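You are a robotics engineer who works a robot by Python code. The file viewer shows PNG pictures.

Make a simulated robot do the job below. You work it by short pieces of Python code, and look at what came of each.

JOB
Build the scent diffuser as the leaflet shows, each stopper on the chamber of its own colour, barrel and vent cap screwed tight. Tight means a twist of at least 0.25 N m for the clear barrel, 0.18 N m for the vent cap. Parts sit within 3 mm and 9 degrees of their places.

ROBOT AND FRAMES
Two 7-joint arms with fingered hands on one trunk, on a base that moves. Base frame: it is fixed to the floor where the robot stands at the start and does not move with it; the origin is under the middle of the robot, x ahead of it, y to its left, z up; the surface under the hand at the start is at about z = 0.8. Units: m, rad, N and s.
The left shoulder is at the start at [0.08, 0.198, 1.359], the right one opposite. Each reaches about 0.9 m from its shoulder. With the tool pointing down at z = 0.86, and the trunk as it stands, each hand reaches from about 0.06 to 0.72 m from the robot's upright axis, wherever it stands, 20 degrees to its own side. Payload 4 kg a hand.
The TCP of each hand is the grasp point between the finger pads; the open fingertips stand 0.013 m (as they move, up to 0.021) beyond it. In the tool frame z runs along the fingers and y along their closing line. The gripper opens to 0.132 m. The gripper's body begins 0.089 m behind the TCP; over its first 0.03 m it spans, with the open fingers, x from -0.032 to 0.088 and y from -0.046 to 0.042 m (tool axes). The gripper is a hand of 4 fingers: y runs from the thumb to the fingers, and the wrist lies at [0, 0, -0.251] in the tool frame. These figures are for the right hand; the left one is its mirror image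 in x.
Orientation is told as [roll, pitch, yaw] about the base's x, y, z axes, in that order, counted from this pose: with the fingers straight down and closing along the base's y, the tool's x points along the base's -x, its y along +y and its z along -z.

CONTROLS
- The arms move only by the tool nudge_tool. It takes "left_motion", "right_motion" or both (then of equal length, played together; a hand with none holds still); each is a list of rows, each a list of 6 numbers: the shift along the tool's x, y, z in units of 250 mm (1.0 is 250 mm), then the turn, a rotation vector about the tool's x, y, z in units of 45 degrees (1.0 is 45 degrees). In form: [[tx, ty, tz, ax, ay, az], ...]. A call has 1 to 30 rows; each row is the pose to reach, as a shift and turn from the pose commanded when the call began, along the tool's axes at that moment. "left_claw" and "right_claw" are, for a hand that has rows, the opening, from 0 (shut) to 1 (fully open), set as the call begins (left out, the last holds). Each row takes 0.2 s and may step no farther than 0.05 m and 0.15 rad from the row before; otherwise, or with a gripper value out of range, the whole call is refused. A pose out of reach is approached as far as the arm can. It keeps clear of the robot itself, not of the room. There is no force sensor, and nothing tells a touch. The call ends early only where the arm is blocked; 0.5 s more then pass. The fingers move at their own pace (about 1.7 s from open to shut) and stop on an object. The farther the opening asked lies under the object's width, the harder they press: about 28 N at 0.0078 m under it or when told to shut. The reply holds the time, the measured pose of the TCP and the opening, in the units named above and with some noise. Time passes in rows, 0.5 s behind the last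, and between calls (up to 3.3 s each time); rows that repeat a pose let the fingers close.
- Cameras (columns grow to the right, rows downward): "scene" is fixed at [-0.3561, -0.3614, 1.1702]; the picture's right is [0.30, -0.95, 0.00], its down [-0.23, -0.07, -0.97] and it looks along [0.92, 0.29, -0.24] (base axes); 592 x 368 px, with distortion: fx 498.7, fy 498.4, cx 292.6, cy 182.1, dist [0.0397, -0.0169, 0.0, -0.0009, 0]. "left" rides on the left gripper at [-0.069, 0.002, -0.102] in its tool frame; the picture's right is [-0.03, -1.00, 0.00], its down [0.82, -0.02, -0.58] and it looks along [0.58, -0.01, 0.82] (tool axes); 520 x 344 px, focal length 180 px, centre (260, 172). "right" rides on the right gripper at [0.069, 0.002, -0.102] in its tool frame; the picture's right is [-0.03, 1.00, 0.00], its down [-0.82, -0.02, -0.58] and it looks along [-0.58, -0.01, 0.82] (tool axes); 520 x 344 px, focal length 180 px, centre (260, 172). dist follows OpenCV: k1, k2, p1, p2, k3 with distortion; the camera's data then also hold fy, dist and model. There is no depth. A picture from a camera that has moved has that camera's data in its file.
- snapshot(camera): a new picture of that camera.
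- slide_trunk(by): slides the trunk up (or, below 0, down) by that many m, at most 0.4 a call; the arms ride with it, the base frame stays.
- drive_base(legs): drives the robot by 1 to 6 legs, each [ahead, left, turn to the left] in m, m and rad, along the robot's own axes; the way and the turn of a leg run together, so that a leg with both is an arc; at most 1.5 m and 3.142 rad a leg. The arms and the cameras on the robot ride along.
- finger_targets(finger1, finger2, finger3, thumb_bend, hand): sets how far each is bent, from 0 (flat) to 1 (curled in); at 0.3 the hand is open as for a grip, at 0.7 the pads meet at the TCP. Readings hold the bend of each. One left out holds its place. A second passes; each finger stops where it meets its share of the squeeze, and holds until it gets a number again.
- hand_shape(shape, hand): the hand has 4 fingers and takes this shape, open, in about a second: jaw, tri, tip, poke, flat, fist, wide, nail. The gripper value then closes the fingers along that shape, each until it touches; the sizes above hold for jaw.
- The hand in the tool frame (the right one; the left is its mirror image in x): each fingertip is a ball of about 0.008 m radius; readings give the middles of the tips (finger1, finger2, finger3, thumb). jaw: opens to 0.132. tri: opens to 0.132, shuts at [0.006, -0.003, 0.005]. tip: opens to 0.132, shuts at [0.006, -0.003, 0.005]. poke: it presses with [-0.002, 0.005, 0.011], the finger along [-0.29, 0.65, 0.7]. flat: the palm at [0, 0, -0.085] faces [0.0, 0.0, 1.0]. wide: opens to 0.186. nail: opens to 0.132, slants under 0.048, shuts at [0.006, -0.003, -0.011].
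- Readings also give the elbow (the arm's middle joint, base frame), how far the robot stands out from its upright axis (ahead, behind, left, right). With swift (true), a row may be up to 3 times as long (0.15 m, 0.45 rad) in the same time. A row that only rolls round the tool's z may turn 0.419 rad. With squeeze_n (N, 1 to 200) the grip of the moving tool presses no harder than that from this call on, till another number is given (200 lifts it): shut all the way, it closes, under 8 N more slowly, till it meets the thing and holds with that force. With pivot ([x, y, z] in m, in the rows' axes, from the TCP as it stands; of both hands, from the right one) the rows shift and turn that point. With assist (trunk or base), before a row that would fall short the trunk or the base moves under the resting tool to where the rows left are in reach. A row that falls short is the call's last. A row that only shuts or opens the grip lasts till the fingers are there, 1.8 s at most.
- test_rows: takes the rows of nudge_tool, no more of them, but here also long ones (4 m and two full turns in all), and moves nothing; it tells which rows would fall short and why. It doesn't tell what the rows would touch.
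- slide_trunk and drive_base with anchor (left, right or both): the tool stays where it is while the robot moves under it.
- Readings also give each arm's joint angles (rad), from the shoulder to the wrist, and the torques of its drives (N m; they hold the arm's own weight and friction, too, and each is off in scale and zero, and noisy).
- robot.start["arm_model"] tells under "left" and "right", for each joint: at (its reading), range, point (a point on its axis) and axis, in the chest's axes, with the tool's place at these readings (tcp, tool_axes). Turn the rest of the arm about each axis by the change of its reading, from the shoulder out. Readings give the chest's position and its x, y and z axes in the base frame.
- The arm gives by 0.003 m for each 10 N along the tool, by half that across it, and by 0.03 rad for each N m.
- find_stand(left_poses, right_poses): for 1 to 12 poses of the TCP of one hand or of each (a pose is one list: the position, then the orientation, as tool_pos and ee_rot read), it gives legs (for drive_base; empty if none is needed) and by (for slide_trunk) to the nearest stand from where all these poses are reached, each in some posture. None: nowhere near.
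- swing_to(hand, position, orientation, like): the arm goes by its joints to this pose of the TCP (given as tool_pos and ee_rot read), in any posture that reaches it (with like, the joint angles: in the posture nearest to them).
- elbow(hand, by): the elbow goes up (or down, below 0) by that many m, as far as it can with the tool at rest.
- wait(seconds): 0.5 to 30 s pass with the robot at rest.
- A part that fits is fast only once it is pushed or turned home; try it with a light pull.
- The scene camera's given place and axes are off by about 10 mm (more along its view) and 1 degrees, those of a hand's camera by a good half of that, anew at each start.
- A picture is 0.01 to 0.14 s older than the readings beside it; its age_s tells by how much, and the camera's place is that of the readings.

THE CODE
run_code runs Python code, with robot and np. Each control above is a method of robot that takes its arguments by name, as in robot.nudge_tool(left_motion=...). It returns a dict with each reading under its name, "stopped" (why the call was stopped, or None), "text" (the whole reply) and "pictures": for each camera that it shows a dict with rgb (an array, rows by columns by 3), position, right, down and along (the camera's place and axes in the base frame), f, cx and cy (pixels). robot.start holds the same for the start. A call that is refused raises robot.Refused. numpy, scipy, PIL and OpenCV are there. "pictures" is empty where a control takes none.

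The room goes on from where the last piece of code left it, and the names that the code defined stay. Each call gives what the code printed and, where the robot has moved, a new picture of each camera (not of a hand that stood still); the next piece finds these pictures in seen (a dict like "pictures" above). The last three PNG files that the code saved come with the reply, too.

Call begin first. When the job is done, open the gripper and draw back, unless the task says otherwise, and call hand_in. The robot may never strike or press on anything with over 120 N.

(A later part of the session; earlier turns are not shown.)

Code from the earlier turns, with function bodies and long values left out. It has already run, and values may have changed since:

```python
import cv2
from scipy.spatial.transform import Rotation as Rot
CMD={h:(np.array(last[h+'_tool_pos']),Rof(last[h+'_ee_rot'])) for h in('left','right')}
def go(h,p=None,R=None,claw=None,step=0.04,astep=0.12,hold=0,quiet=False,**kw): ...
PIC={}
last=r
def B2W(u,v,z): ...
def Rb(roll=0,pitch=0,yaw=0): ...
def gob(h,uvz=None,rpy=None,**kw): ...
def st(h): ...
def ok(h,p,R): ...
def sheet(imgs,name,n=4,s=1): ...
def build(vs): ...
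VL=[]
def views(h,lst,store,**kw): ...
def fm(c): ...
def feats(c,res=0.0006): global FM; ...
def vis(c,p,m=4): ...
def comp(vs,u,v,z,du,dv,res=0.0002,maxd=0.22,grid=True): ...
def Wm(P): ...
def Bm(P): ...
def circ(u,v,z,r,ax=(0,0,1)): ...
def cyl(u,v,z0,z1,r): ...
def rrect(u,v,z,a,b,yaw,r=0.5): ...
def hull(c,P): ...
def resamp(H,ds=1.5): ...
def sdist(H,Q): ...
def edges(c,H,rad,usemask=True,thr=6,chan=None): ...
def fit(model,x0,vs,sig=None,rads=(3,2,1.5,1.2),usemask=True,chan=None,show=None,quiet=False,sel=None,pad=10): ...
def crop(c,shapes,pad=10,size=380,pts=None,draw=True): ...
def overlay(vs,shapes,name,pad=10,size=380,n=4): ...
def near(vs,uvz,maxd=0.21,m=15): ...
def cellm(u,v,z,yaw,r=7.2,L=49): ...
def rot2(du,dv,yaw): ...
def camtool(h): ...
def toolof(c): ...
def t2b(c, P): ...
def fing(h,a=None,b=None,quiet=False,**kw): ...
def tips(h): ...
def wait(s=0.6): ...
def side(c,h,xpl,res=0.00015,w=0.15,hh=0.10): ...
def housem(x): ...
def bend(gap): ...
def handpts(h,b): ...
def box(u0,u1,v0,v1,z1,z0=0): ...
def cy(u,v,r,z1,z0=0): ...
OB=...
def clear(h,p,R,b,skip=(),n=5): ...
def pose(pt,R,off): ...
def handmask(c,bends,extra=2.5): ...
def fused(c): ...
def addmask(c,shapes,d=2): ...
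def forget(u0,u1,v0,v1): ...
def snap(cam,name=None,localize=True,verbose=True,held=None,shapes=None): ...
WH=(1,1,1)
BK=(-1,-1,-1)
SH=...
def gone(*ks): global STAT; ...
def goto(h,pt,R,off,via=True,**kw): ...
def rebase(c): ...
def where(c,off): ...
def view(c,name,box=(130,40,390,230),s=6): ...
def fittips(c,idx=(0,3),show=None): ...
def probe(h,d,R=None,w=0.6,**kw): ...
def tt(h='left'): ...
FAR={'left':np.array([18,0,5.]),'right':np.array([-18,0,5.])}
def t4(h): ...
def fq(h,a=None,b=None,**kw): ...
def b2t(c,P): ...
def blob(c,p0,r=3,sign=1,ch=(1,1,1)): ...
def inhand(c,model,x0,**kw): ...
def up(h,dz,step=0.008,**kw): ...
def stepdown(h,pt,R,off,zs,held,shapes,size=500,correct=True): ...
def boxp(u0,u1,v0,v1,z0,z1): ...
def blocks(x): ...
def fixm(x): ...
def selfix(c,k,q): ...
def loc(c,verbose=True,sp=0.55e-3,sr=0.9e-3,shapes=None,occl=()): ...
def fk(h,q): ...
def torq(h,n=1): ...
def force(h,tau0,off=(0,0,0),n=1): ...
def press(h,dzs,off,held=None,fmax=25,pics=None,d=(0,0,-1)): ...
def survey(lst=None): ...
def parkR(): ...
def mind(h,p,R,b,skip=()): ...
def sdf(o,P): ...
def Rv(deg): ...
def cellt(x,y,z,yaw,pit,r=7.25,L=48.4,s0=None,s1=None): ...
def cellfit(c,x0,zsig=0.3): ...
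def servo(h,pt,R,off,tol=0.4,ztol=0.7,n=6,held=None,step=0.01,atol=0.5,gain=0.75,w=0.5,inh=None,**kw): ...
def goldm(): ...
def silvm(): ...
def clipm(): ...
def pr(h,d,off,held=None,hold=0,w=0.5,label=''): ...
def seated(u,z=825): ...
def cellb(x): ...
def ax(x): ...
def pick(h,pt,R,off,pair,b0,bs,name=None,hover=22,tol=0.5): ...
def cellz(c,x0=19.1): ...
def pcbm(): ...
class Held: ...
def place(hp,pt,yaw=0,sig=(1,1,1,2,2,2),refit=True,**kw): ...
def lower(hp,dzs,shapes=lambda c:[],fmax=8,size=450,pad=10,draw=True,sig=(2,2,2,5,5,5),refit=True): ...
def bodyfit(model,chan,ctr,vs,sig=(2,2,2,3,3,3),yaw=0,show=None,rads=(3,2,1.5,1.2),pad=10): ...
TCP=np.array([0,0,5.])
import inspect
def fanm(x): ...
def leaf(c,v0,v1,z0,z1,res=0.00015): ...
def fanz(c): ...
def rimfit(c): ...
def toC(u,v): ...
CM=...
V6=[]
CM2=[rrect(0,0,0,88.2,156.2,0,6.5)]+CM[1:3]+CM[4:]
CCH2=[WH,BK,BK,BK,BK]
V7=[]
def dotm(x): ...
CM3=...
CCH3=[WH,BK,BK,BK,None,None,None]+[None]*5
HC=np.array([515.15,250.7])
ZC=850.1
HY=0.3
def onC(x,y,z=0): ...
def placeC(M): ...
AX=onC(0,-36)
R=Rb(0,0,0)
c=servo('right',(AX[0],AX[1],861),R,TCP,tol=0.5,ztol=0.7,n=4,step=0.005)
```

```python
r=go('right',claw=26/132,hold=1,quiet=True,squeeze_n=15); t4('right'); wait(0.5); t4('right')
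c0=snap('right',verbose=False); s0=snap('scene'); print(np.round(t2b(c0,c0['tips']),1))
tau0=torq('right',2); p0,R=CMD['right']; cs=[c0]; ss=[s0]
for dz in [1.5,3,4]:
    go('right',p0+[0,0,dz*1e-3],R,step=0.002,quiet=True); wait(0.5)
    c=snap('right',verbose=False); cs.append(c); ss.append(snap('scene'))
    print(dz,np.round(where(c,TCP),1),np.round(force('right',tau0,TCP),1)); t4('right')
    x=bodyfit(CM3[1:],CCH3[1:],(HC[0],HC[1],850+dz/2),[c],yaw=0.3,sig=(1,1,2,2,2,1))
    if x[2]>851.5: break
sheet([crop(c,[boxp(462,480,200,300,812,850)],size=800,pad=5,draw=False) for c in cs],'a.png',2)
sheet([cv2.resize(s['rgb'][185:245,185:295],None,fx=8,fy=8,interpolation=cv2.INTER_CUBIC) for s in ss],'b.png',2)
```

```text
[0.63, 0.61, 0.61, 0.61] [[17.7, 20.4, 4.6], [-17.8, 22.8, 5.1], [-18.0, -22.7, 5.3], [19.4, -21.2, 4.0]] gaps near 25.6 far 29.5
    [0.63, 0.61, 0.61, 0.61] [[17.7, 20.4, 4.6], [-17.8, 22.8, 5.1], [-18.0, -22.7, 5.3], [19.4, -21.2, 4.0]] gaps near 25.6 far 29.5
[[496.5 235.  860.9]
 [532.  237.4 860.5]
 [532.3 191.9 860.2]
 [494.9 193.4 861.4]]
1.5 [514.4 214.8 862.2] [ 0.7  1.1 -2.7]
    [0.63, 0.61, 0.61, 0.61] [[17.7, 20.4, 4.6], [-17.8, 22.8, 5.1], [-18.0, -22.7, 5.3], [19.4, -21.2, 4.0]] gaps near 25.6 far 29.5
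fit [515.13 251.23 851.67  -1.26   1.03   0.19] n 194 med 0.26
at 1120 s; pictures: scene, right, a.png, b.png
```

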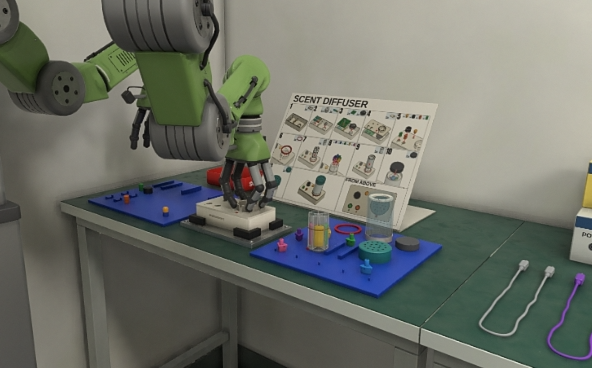

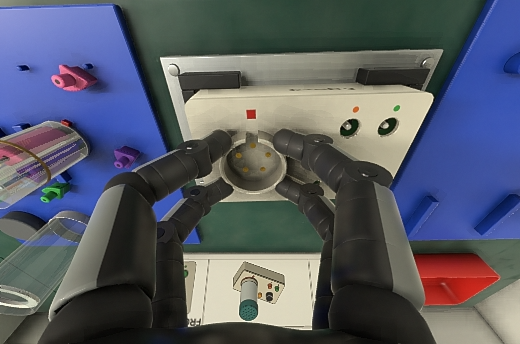

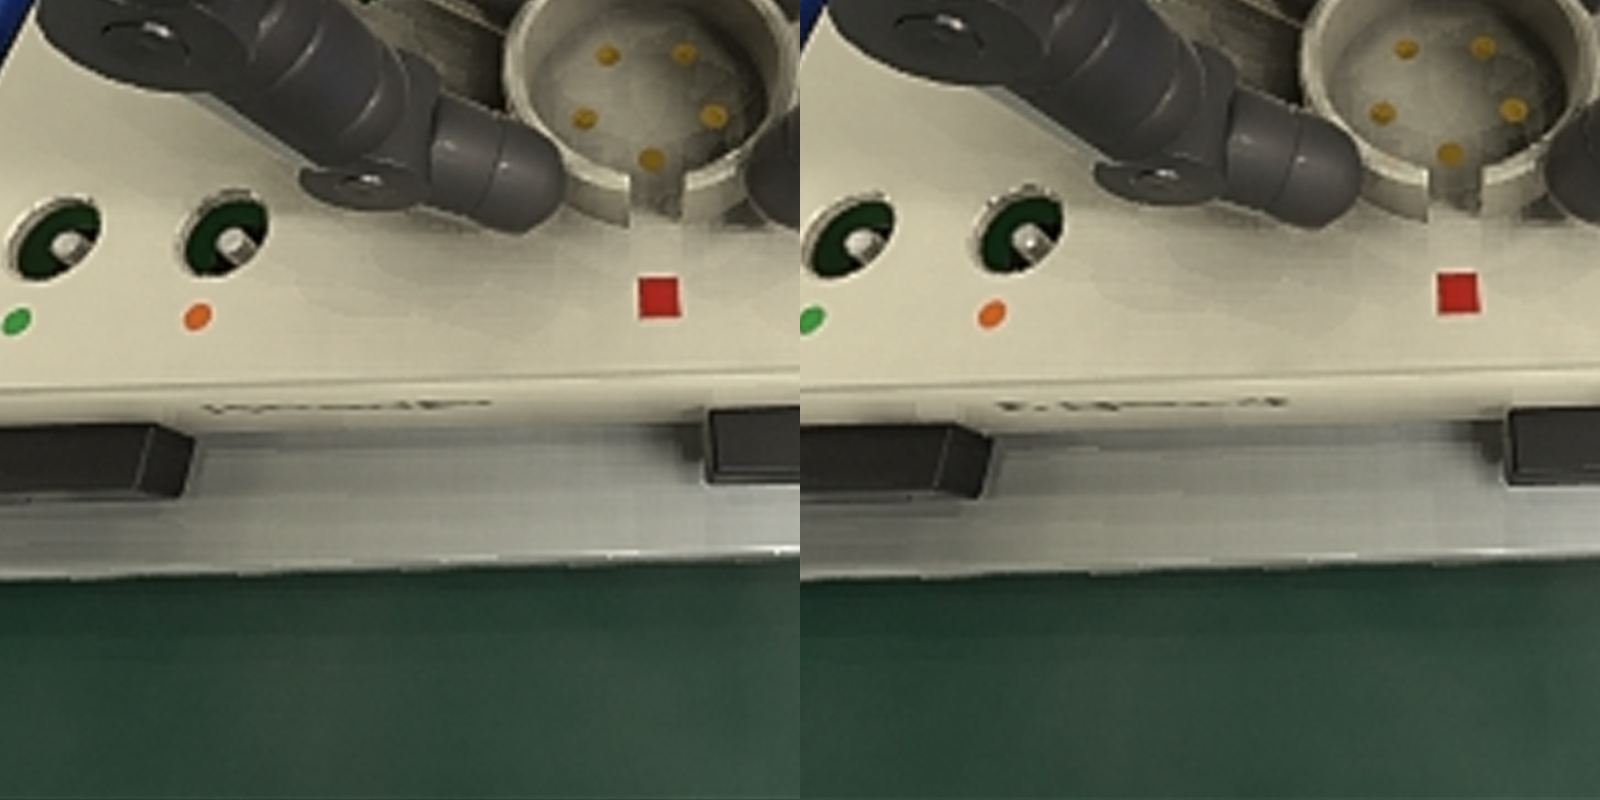

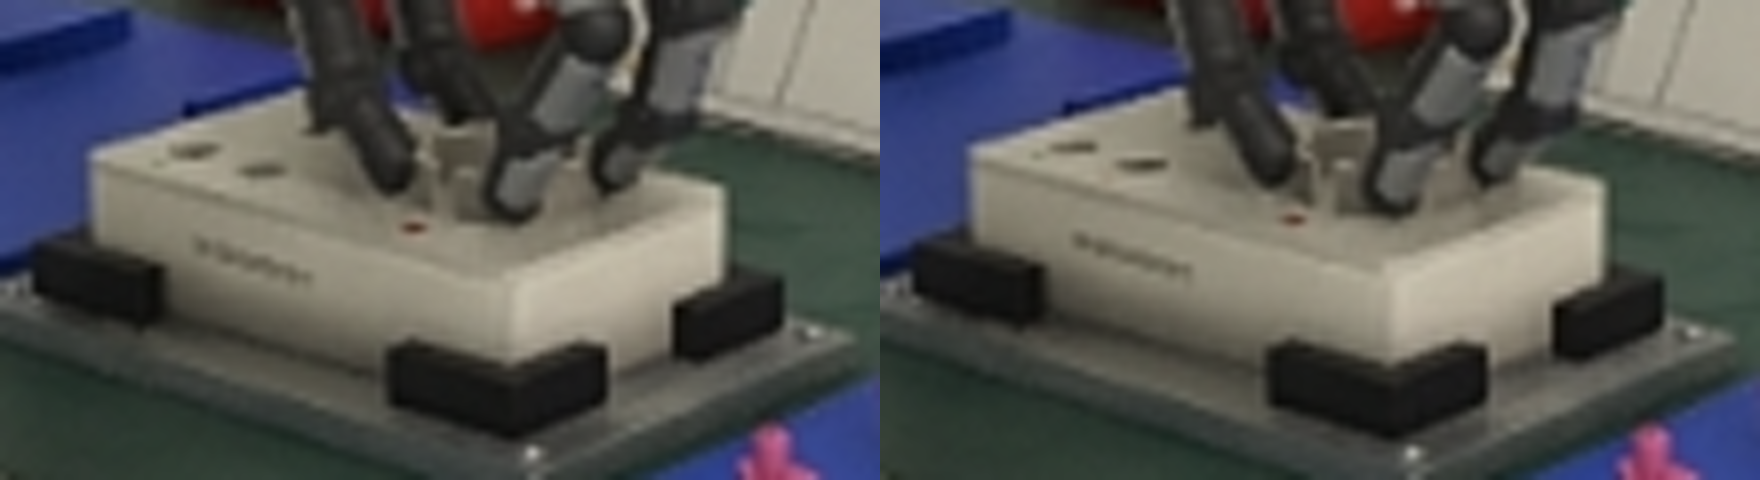

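```python
go('right',p0-[0,0,0.5e-3],R,step=0.002,quiet=True)
go('right',claw=48/132,hold=1,quiet=True); t4('right')
up('right',15,0.004); up('right',45,0.015)
go('right',claw=1.0,hold=1,quiet=True); wait(1)
V8=[]; views('right',[((0.55,0.25,0.91),(0,10,0)),((0.53,0.26,0.91),(0,0,90)),((0.49,0.25,0.915),(0,0,0))],V8,verbose=False)
xb=bodyfit(CM3[1:],CCH3[1:],(515,250.7,850),V8,show='a.png')
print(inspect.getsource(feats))
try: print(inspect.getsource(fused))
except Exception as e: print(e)
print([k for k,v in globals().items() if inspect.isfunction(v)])
```

```text
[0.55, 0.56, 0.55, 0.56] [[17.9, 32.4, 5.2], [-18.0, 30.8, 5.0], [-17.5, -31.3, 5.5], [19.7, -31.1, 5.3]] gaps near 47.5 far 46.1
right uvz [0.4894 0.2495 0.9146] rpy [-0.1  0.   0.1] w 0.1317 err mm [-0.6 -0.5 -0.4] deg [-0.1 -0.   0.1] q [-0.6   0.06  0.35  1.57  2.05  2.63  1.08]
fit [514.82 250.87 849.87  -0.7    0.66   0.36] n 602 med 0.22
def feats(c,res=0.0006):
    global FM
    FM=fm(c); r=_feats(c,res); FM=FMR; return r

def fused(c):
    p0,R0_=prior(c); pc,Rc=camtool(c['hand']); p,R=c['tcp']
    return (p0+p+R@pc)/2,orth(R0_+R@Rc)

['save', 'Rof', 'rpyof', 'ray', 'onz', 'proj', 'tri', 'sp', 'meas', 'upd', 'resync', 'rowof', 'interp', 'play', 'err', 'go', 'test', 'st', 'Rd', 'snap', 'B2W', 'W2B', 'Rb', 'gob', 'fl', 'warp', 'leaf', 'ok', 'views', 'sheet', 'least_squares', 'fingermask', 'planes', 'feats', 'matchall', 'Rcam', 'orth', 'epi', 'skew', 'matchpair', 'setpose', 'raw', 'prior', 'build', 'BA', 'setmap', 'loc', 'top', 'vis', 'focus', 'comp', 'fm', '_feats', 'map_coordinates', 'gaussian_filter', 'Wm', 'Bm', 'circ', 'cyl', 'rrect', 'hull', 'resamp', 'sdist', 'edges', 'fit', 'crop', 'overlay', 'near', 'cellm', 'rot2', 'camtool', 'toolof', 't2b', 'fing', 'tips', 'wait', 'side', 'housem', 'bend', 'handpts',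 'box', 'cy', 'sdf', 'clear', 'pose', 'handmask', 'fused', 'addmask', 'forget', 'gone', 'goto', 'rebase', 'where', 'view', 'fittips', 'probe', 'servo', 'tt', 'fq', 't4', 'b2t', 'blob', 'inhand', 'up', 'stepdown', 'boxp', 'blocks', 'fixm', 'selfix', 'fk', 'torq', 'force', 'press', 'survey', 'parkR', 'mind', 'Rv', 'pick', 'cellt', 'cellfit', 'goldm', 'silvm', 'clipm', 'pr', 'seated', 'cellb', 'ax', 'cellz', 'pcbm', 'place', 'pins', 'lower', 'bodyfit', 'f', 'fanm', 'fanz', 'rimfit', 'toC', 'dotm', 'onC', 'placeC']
at 1137 s; pictures: scene, right, a.png
```

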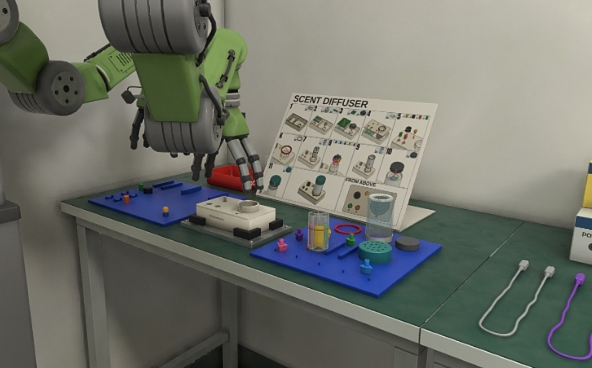

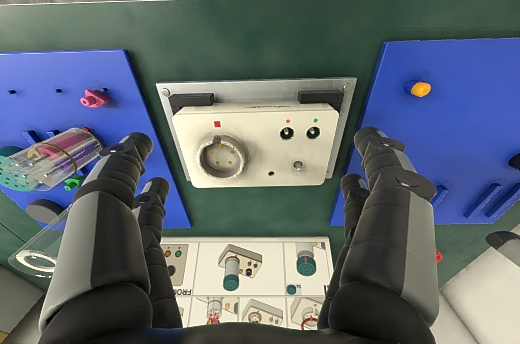

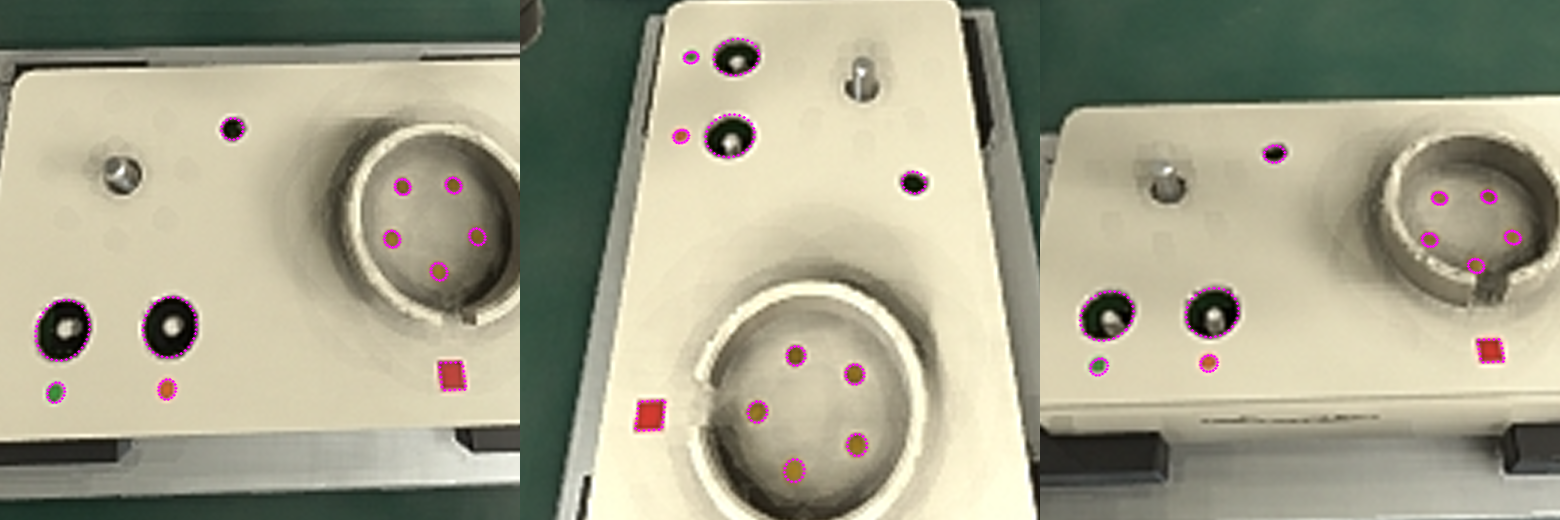

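```python
HC=np.array([514.85,250.85]); ZC=850.0; HY=0.35; AX=onC(0,-36)
gob('left',(0.52,0.56,0.96),(0,0,180),quiet=True)
V9=[]; views('right',[((0.47,0.33,0.90),(0,0,60)),((0.46,0.36,0.87),(0,-20,85))],V9,verbose=True)
gob('right',(0.50,0.25,0.95),(0,0,60),quiet=True); gob('right',(0.53,0.15,0.97),(0,0,0),quiet=True); gob('right',(0.52,-0.03,1.0),(0,0,0),quiet=True)
sheet([crop(c,[cyl(460.6,416.6,809,831,6.5)],size=500,pad=6,draw=False) for c in V9+near(VL,(460.6,416.6,820),0.25)[:4]],'a.png',3)
sheet([crop(c,[cyl(555.4,634.75,809,827,6),cyl(553.85,603.67,809,822,12)],size=450,pad=6,draw=False) for c in near(VL,(555,620,820),0.25)[:4]]+[crop(c,[cyl(464.58,567.43,809,827,6)],size=450,pad=6,draw=False) for c in near(VL,(464,567,820),0.25)[:4]],'b.png',4)
sheet([leaf(PIC[k],-45,385,800,930,0.00025) for k in ('f3','f4')],'c.png',1)
```

```text
loc right pts 4 / 8 edges 200 / 227 shift [1.1 0.1 0. ] [-0.3 -0.4 -0.2]
loc right pts 0 / 0 edges 0 / 0 shift [0. 0. 0.] [0. 0. 0.]
right uvz [0.4605 0.3581 0.8712] rpy [ -0.1 -19.7  85.1] w 0.1317 err mm [ 0.5 -1.9  1.2] deg [-0.3 -0.   0. ] q [-0.71  0.04  0.24  1.56  2.76  1.92  0.19]
at 1148 s; pictures: scene, right, left, a.png, b.png, c.png
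```

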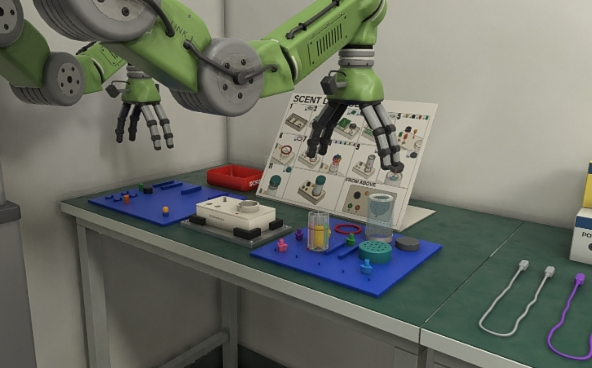

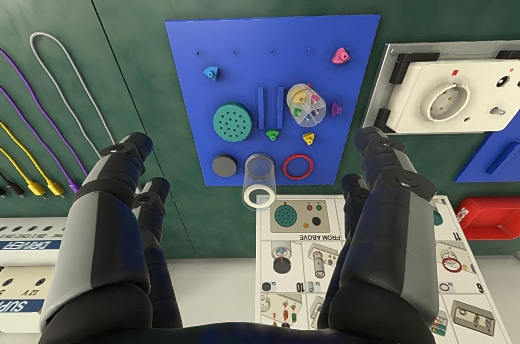

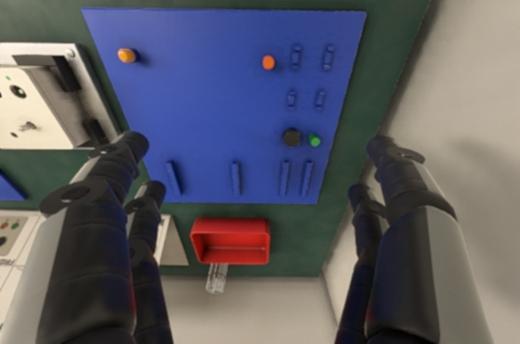

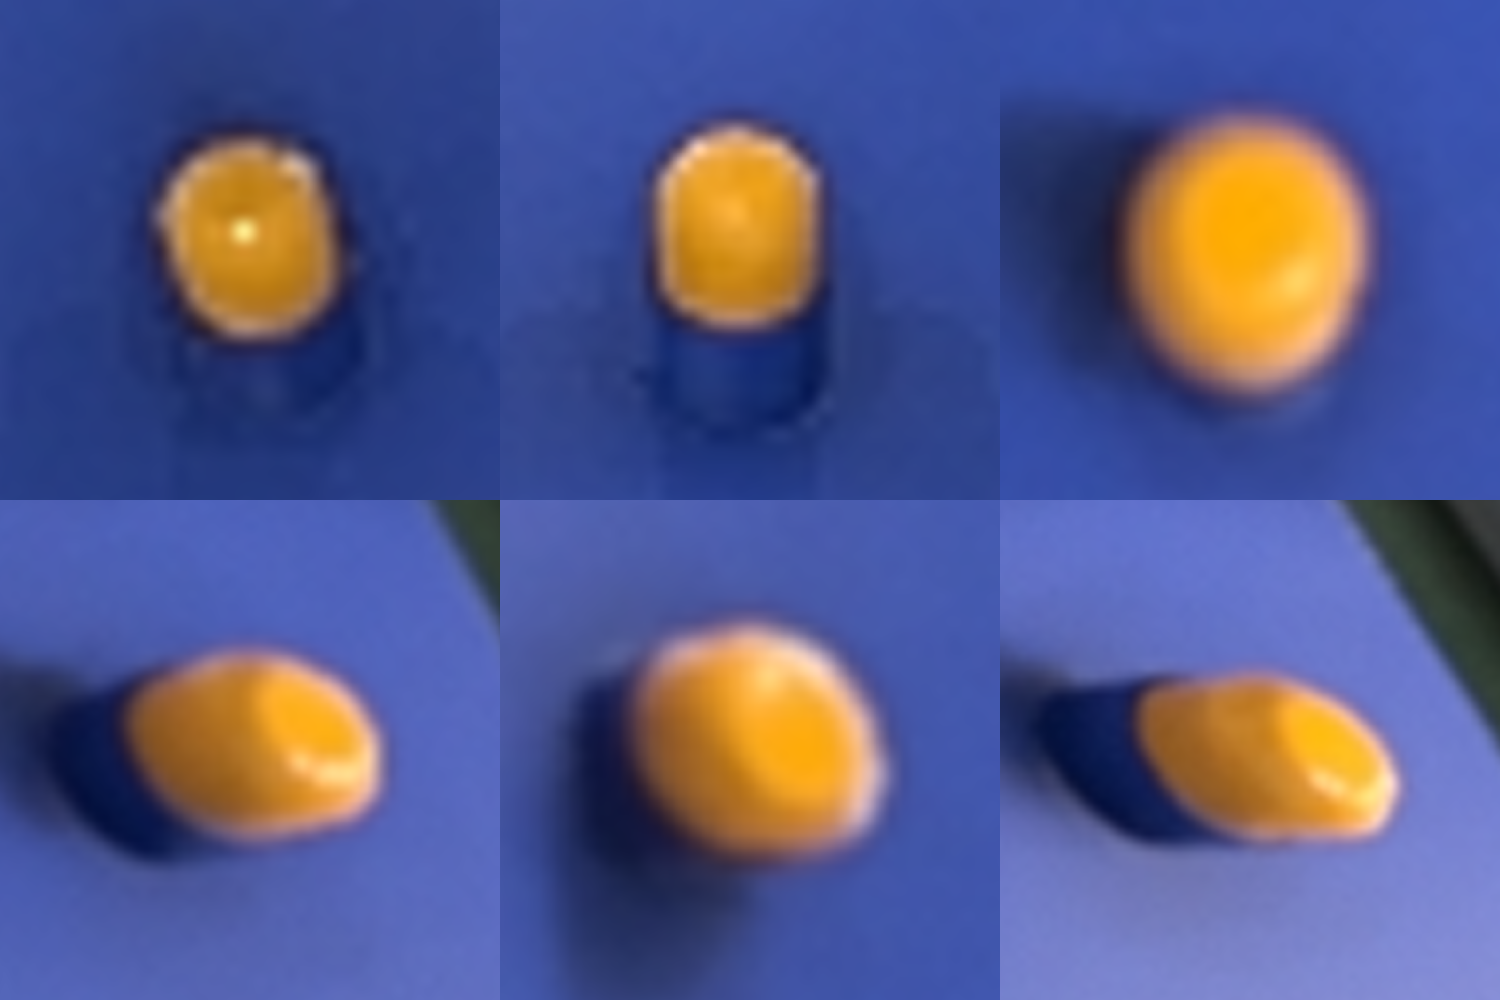

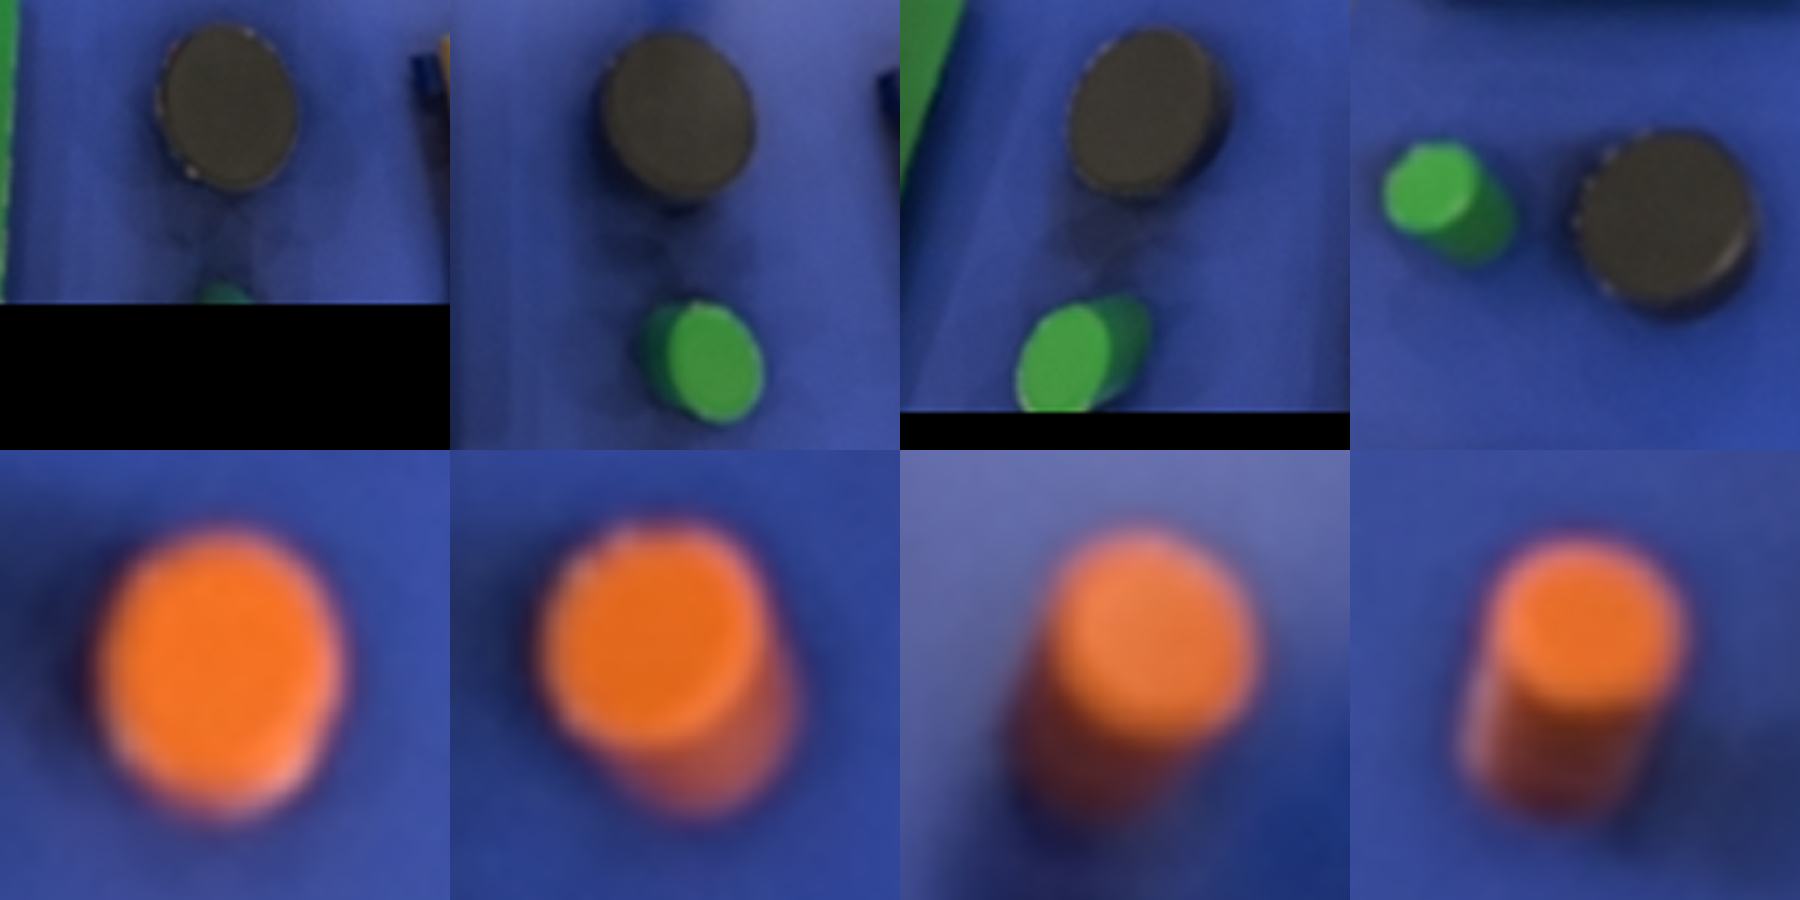

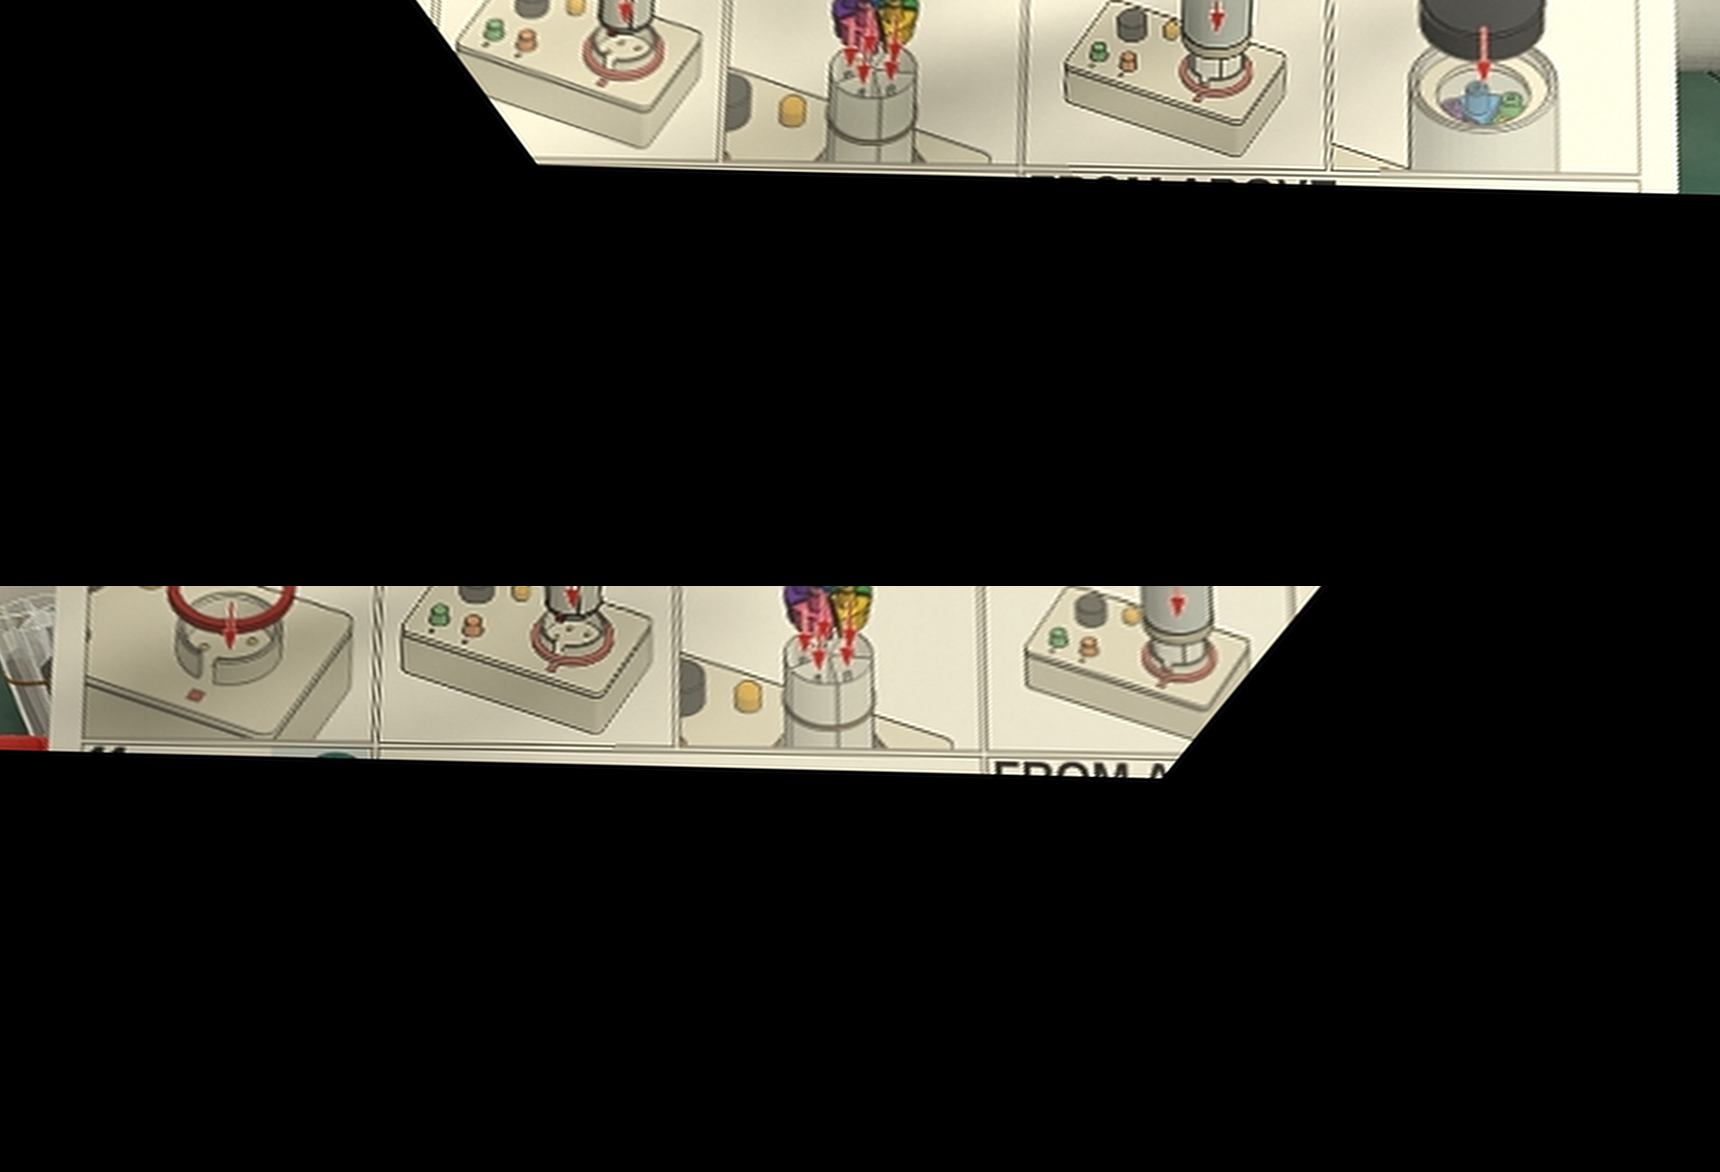

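```python
NB=(0,0,-1)
GR=fit(lambda x:[cyl(x[0],x[1],809,x[2],x[3])],[555.4,634.75,827,5.9],near(VL,(555,634,820),0.22)[:10],sig=[1,1,2,1],chan=(0,1,-1))
OR=fit(lambda x:[cyl(x[0],x[1],809,x[2],x[3])],[464.58,567.43,827,6],near(VL,(464,567,820),0.22)[:10],sig=[1,1,2,1],chan=(0.3,0,-1))
KN=fit(lambda x:[cyl(x[0],x[1],809,x[2],x[3])],[553.85,603.67,821.8,11.8],near(VL,(554,604,820),0.22)[:10],sig=[1,1,2,1],chan=NB)
def ledm(u,v,z0,h1,h2,r,r2): return np.vstack([cyl(u,v,z0,z0+h1,r),circ(u,v,z0+h2,r2)])
LD=fit(lambda x:[ledm(*x)],[460.6,416.6,818,9,12,6,3.6],V9+near(VL,(460.6,416.6,820),0.25)[:8],sig=[1,1,2,2,2,1,1],chan=(0.5,0.3,-1),show='a.png',pad=6)
SH['green']=(cyl(GR[0],GR[1],809,GR[2],GR[3]),(0,1,-1)); SH['orange']=(cyl(OR[0],OR[1],809,OR[2],OR[3]),(0.3,0,-1)); SH['knob']=(cyl(KN[0],KN[1],809,KN[2],KN[3]),NB); SH['led']=(ledm(*LD),(0.5,0.3,-1))
# hole radii on the cover from the sharp camera
def holes(x): return placeC([circ(-22+x[0],31+x[1],0,x[2]),circ(-22+x[0],57+x[1],0,x[2]),circ(26+x[3],16+x[4],0,x[5])])
xh=fit(holes,[0,0,6.5,0,0,3],V8,sig=[1]*6,chan=BK,show='b.png')
print(SH['blk0'][1],[ (o[0].min(0),o[0].max(0),o[1]) for o in SH['blk0'][2]])
```

```text
fit [555.36 634.73 826.46   5.76] n 312 med 0.22
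fit [464.7  567.63 826.4    5.45] n 421 med 0.26
fit [553.75 603.47 821.65  11.73] n 562 med 0.25
fit [460.37 416.35 817.54   8.65  11.12   5.56   3.72] n 290 med 0.29
fit [-0.12 -0.33  6.52 -0.12 -0.32  3.06] n 219 med 0.2
(-1, -1, -1) [(array([471.2511, 173.2477, 812.    ]), array([559.2511, 329.2477, 846.    ]), 1.2), (array([461.243 , 163.2897, 810.099 ]), array([497.0694, 172.7897, 826.0601]), -0.7)]
at 1148 s; pictures: a.png, b.png
```

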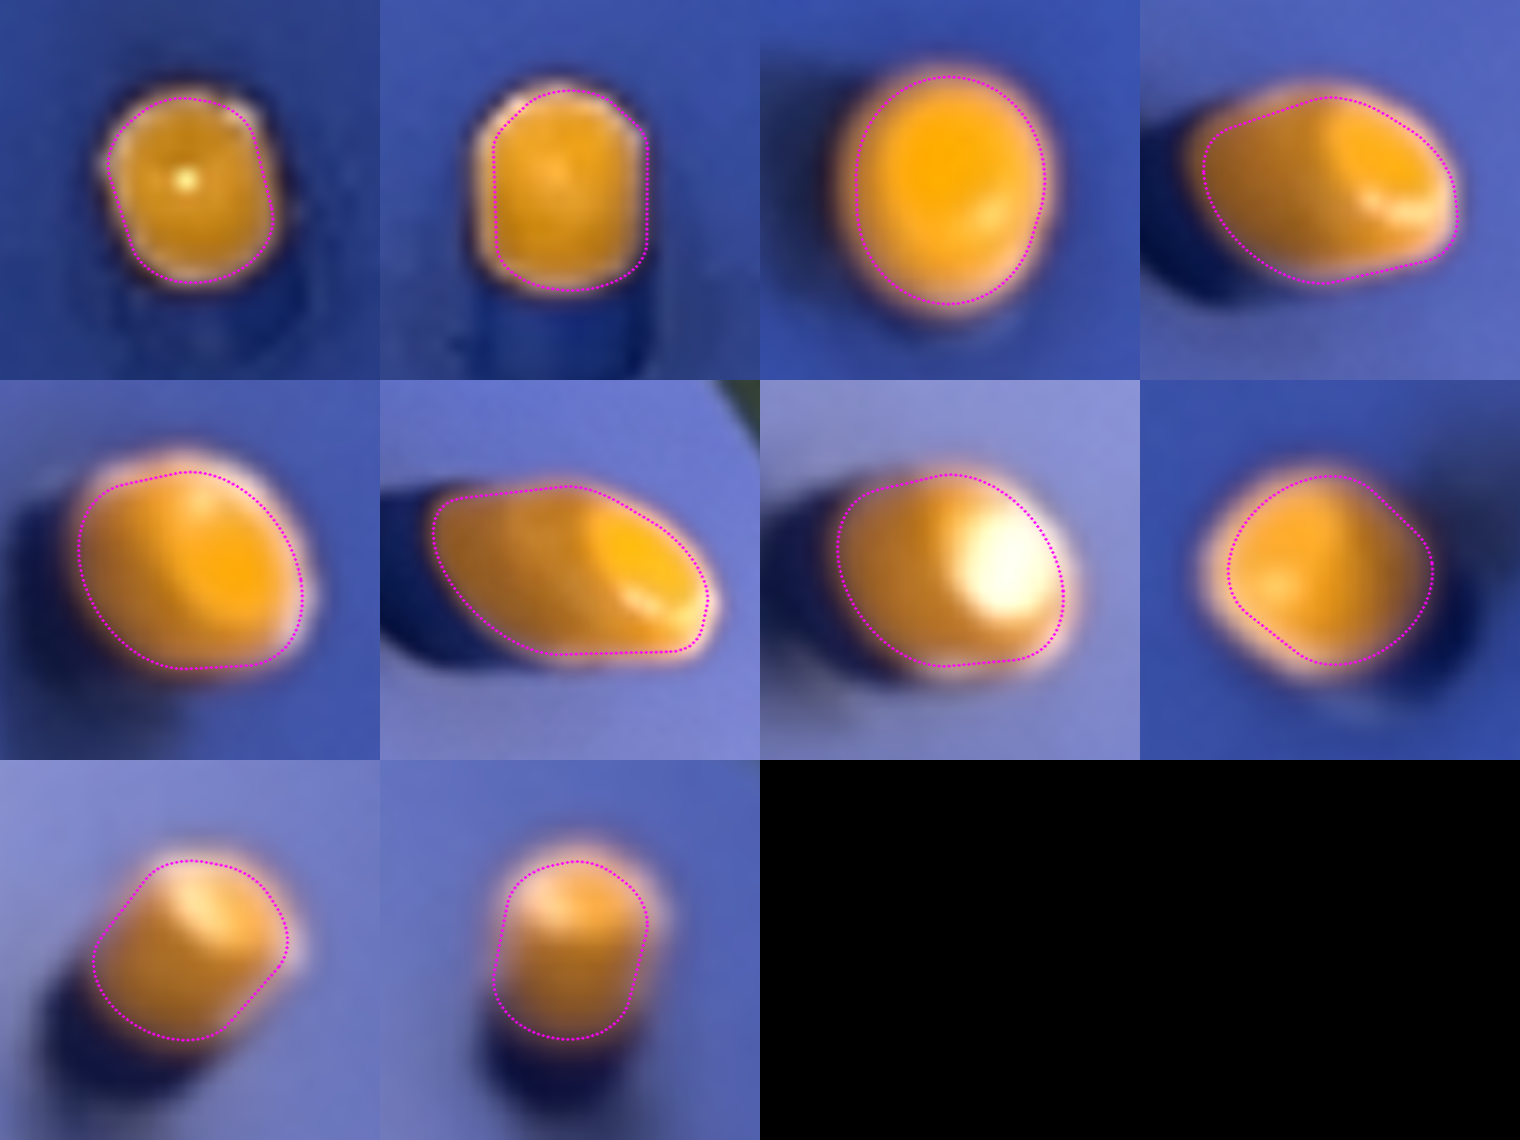

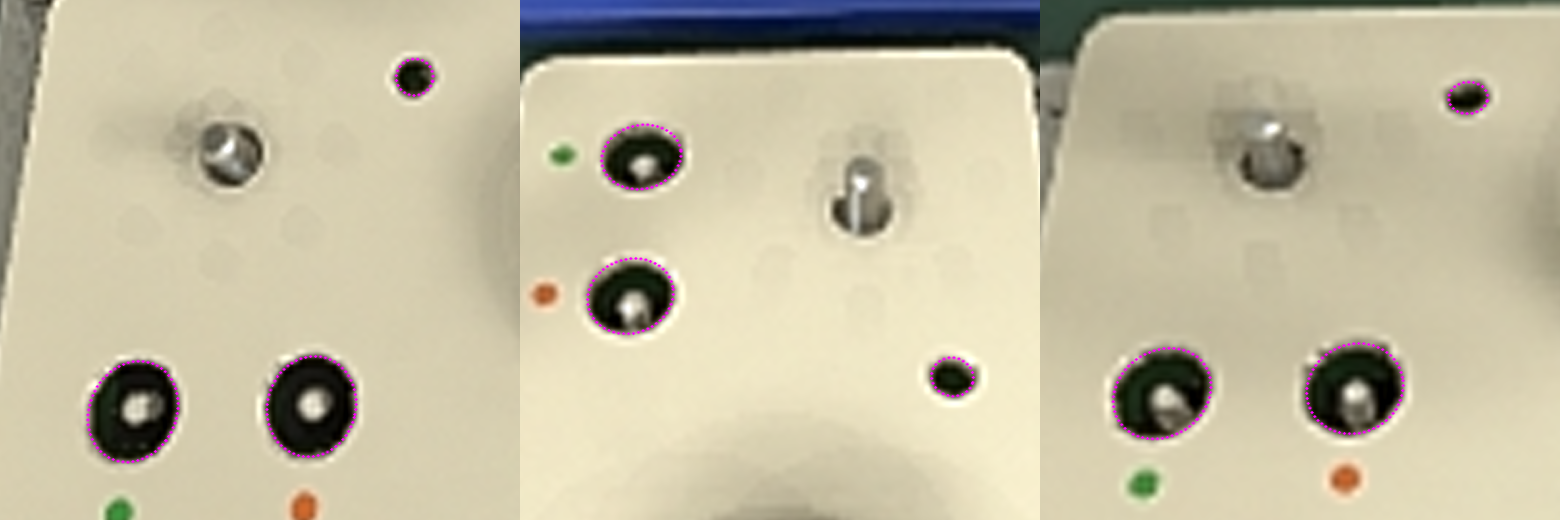

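```python
def setcover(keys=None):
    M={'cvo':(rrect(0,0,0,88.4,156.4,0,6.5),WH),'cdo':(circ(-35,31,0,2),NB),'cdg':(circ(-35,57,0,2),BK),'cred':(rrect(-34,-36,0,5.5,5.5,0,0.3),BK)}
    for i,P in enumerate(dotm(0)): M['cg%d'%i]=(P,NB)
    for k,(P,ch) in M.items():
        if keys is None or k in keys: SH[k]=(placeC([P])[0],ch)
setcover()
for k in list(SH):
    if len(SH[k])>2:
        o=list(SH[k][2]); P=o[0][0].copy(); P[P[:,2]>845,2]=850; o[0]=(P,o[0][1]); SH[k]=(SH[k][0],SH[k][1],o)
GR[2:]=827,5.9; OR[2:]=827,5.8
h='left'; R=Rb(0,0,270); off=FAR[h]
pt=(GR[0],GR[1],822.5)
print(mind(h,*pose(pt,R,off),[0,0.63,0.63,0],skip=('green',)))
fing(h,0.0,0.55,quiet=True)
gob(h,(0.54,0.58,0.92),(0,0,225),quiet=True)
assert ok(h,*pose((pt[0],pt[1],880),R,off)); goto(h,(pt[0],pt[1],880),R,off); st(h)
fq(h,b=0.6); wait(1); fq(h,b=0.63); wait(0.5); t4(h)
print(ok(h,*pose(pt,R,off)))
c=snap(h); view(c,'a.png',(130,40,390,260),5)
```

```text
(3.2, 'mat', 'f2nail')
left uvz [0.5564 0.6164 0.8845] rpy [ -0.1   0.3 -90. ] w 0.189 err mm [ 1.1 -0.3 -0.5] deg [0.3 0.1 0. ] q [0.47 0.17 0.32 1.36 2.26 2.34 1.81]
    [0.0, 0.6, 0.6, 0.24] [[-18.5, 107.7, -16.0], [17.6, 25.2, 5.2], [18.4, -24.8, 5.0], [-19.3, -100.3, -11.8]] gaps near 192.0 far 34.0
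    [0.0, 0.63, 0.63, 0.27] [[-18.5, 107.7, -16.0], [17.8, 19.0, 4.2], [17.7, -20.8, 5.5], [-17.8, -99.7, -10.1]] gaps near 191.5 far 23.8
    [0.0, 0.63, 0.63, 0.27] [[-18.5, 107.7, -16.0], [17.8, 19.0, 4.2], [17.7, -20.8, 5.5], [-17.8, -99.7, -10.1]] gaps near 191.5 far 23.8
True
loc left pts 0 / 0 edges 125 / 132 shift [-0.4 -0.5  0. ] [0.2 0.2 0.1]
at 1157 s; pictures: scene, left, a.png
```

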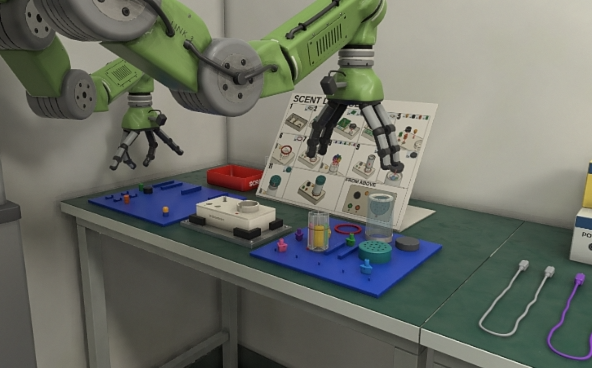

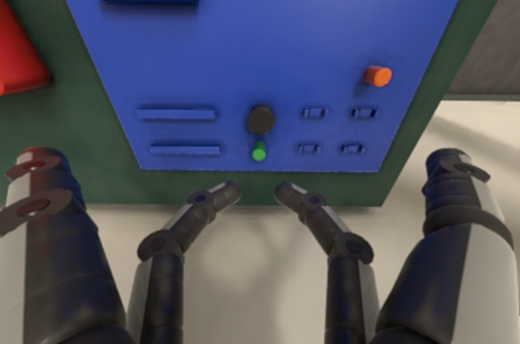

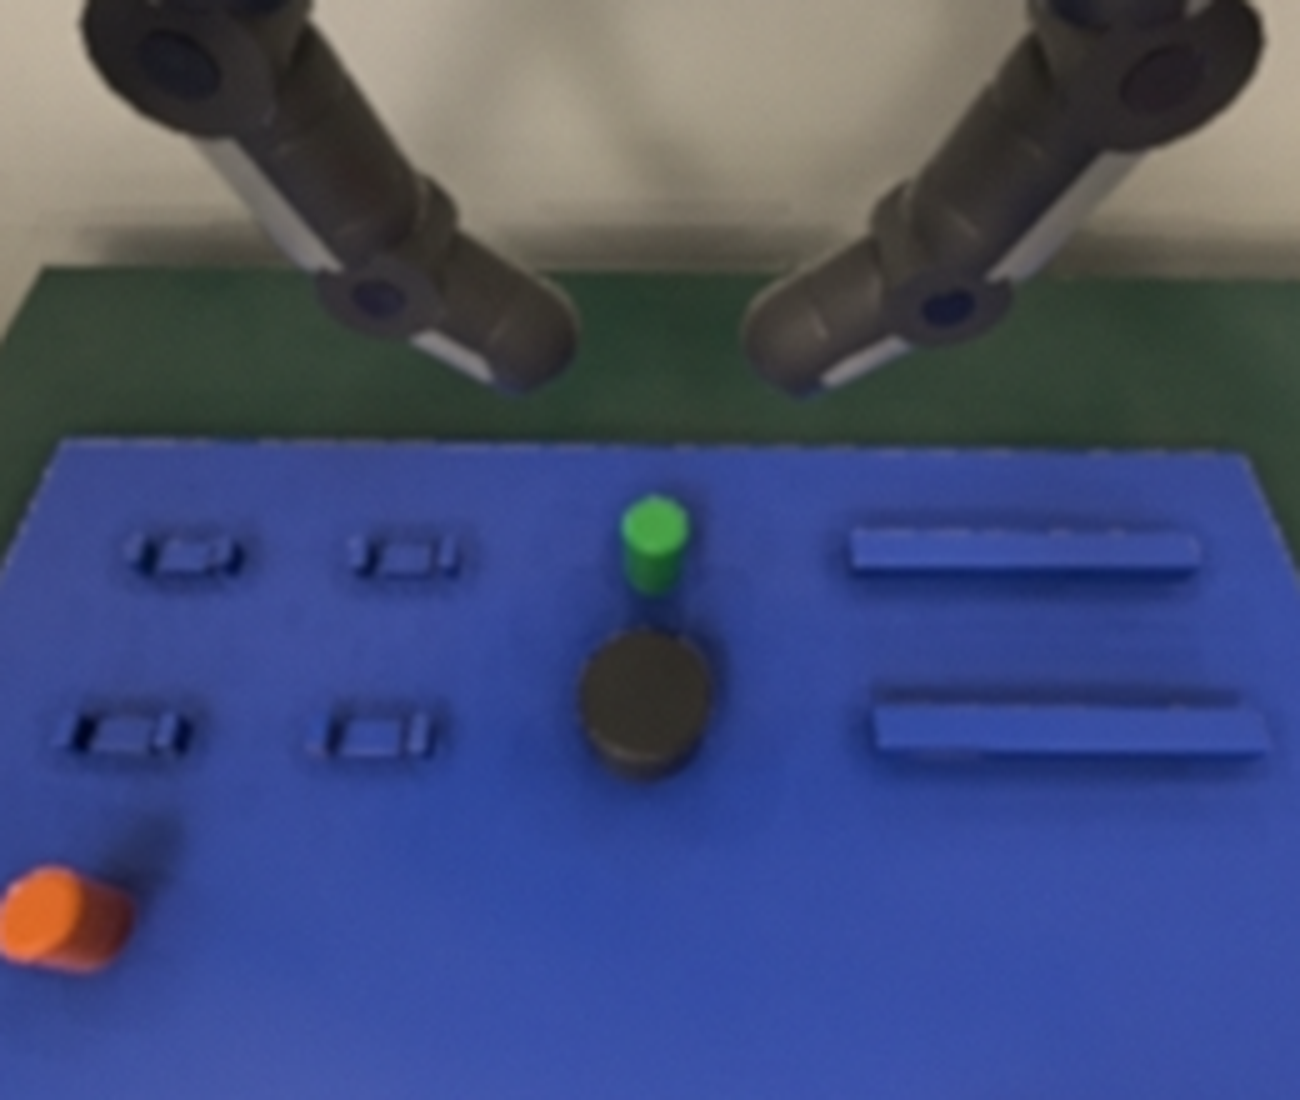

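```python
print([ (k,np.round(Bm(np.array(v)))) for k,v in last.items() if 'elbow' in k])
c=pick(h,pt,R,off,'far',0.635,[0.65,0.66,0.67,0.68,0.688],name='g_grip',hover=20,tol=0.4)
BM=[cyl(0,0,0,18,5.9),circ(0,0,18,5.9)]
sheet([crop(PIC['pre'],[SH['green'][0]],size=700,pad=25),crop(c,[SH['green'][0]],size=700,pad=25)],'a.png',2)
```

```text
[('left_elbow', array([ 281.,  478., 1088.])), ('right_elbow', array([ 235.,   11., 1139.]))]
  servo err [-0.01 -0.37 -1.53] [ 0.31  0.03 -0.08]
  servo err [-0.53  0.19 -0.42] [ 0.28  0.05 -0.09]
  servo err [0.3  0.86 0.23] [ 0.32  0.03 -0.1 ]
  servo err [0.33 0.9  0.18] [ 0.31  0.03 -0.09]
  servo err [-0.29 -0.03  0.48] [ 0.33  0.04 -0.1 ]
    [0.0, 0.63, 0.63, 0.27] [[-18.5, 107.7, -16.0], [17.8, 19.0, 4.2], [18.2, -19.2, 5.0], [-17.8, -99.7, -10.1]] gaps near 191.5 far 22.2
    [0.0, 0.65, 0.65, 0.19] [[-18.5, 107.7, -16.0], [17.3, 17.4, 5.1], [18.1, -17.0, 4.8], [-18.6, -103.0, -12.8]] gaps near 194.7 far 18.4
    [0.0, 0.66, 0.66, 0.19] [[-18.5, 107.7, -16.0], [18.3, 14.8, 5.5], [17.7, -14.3, 5.0], [-18.6, -103.0, -12.8]] gaps near 194.7 far 13.1
    [0.0, 0.67, 0.67, 0.2] [[-18.5, 107.7, -16.0], [17.9, 13.3, 5.0], [17.7, -12.6, 5.0], [-18.6, -103.0, -12.8]] gaps near 194.7 far 9.9
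    [0.0, 0.67, 0.67, 0.2] [[-18.5, 107.7, -16.0], [18.2, 12.5, 5.7], [17.9, -12.1, 5.7], [-18.6, -103.0, -12.8]] gaps near 194.7 far 8.6
    [0.0, 0.67, 0.68, 0.2] [[-18.5, 107.7, -16.0], [17.9, 12.2, 5.1], [18.4, -11.8, 4.1], [-18.6, -103.0, -12.8]] gaps near 194.7 far 8.0
loc left pts 0 / 0 edges 118 / 155 shift [-0.6  0.8 -0.6] [-0.2  0.   0.1]
at 1169 s; pictures: scene, left, a.png
```

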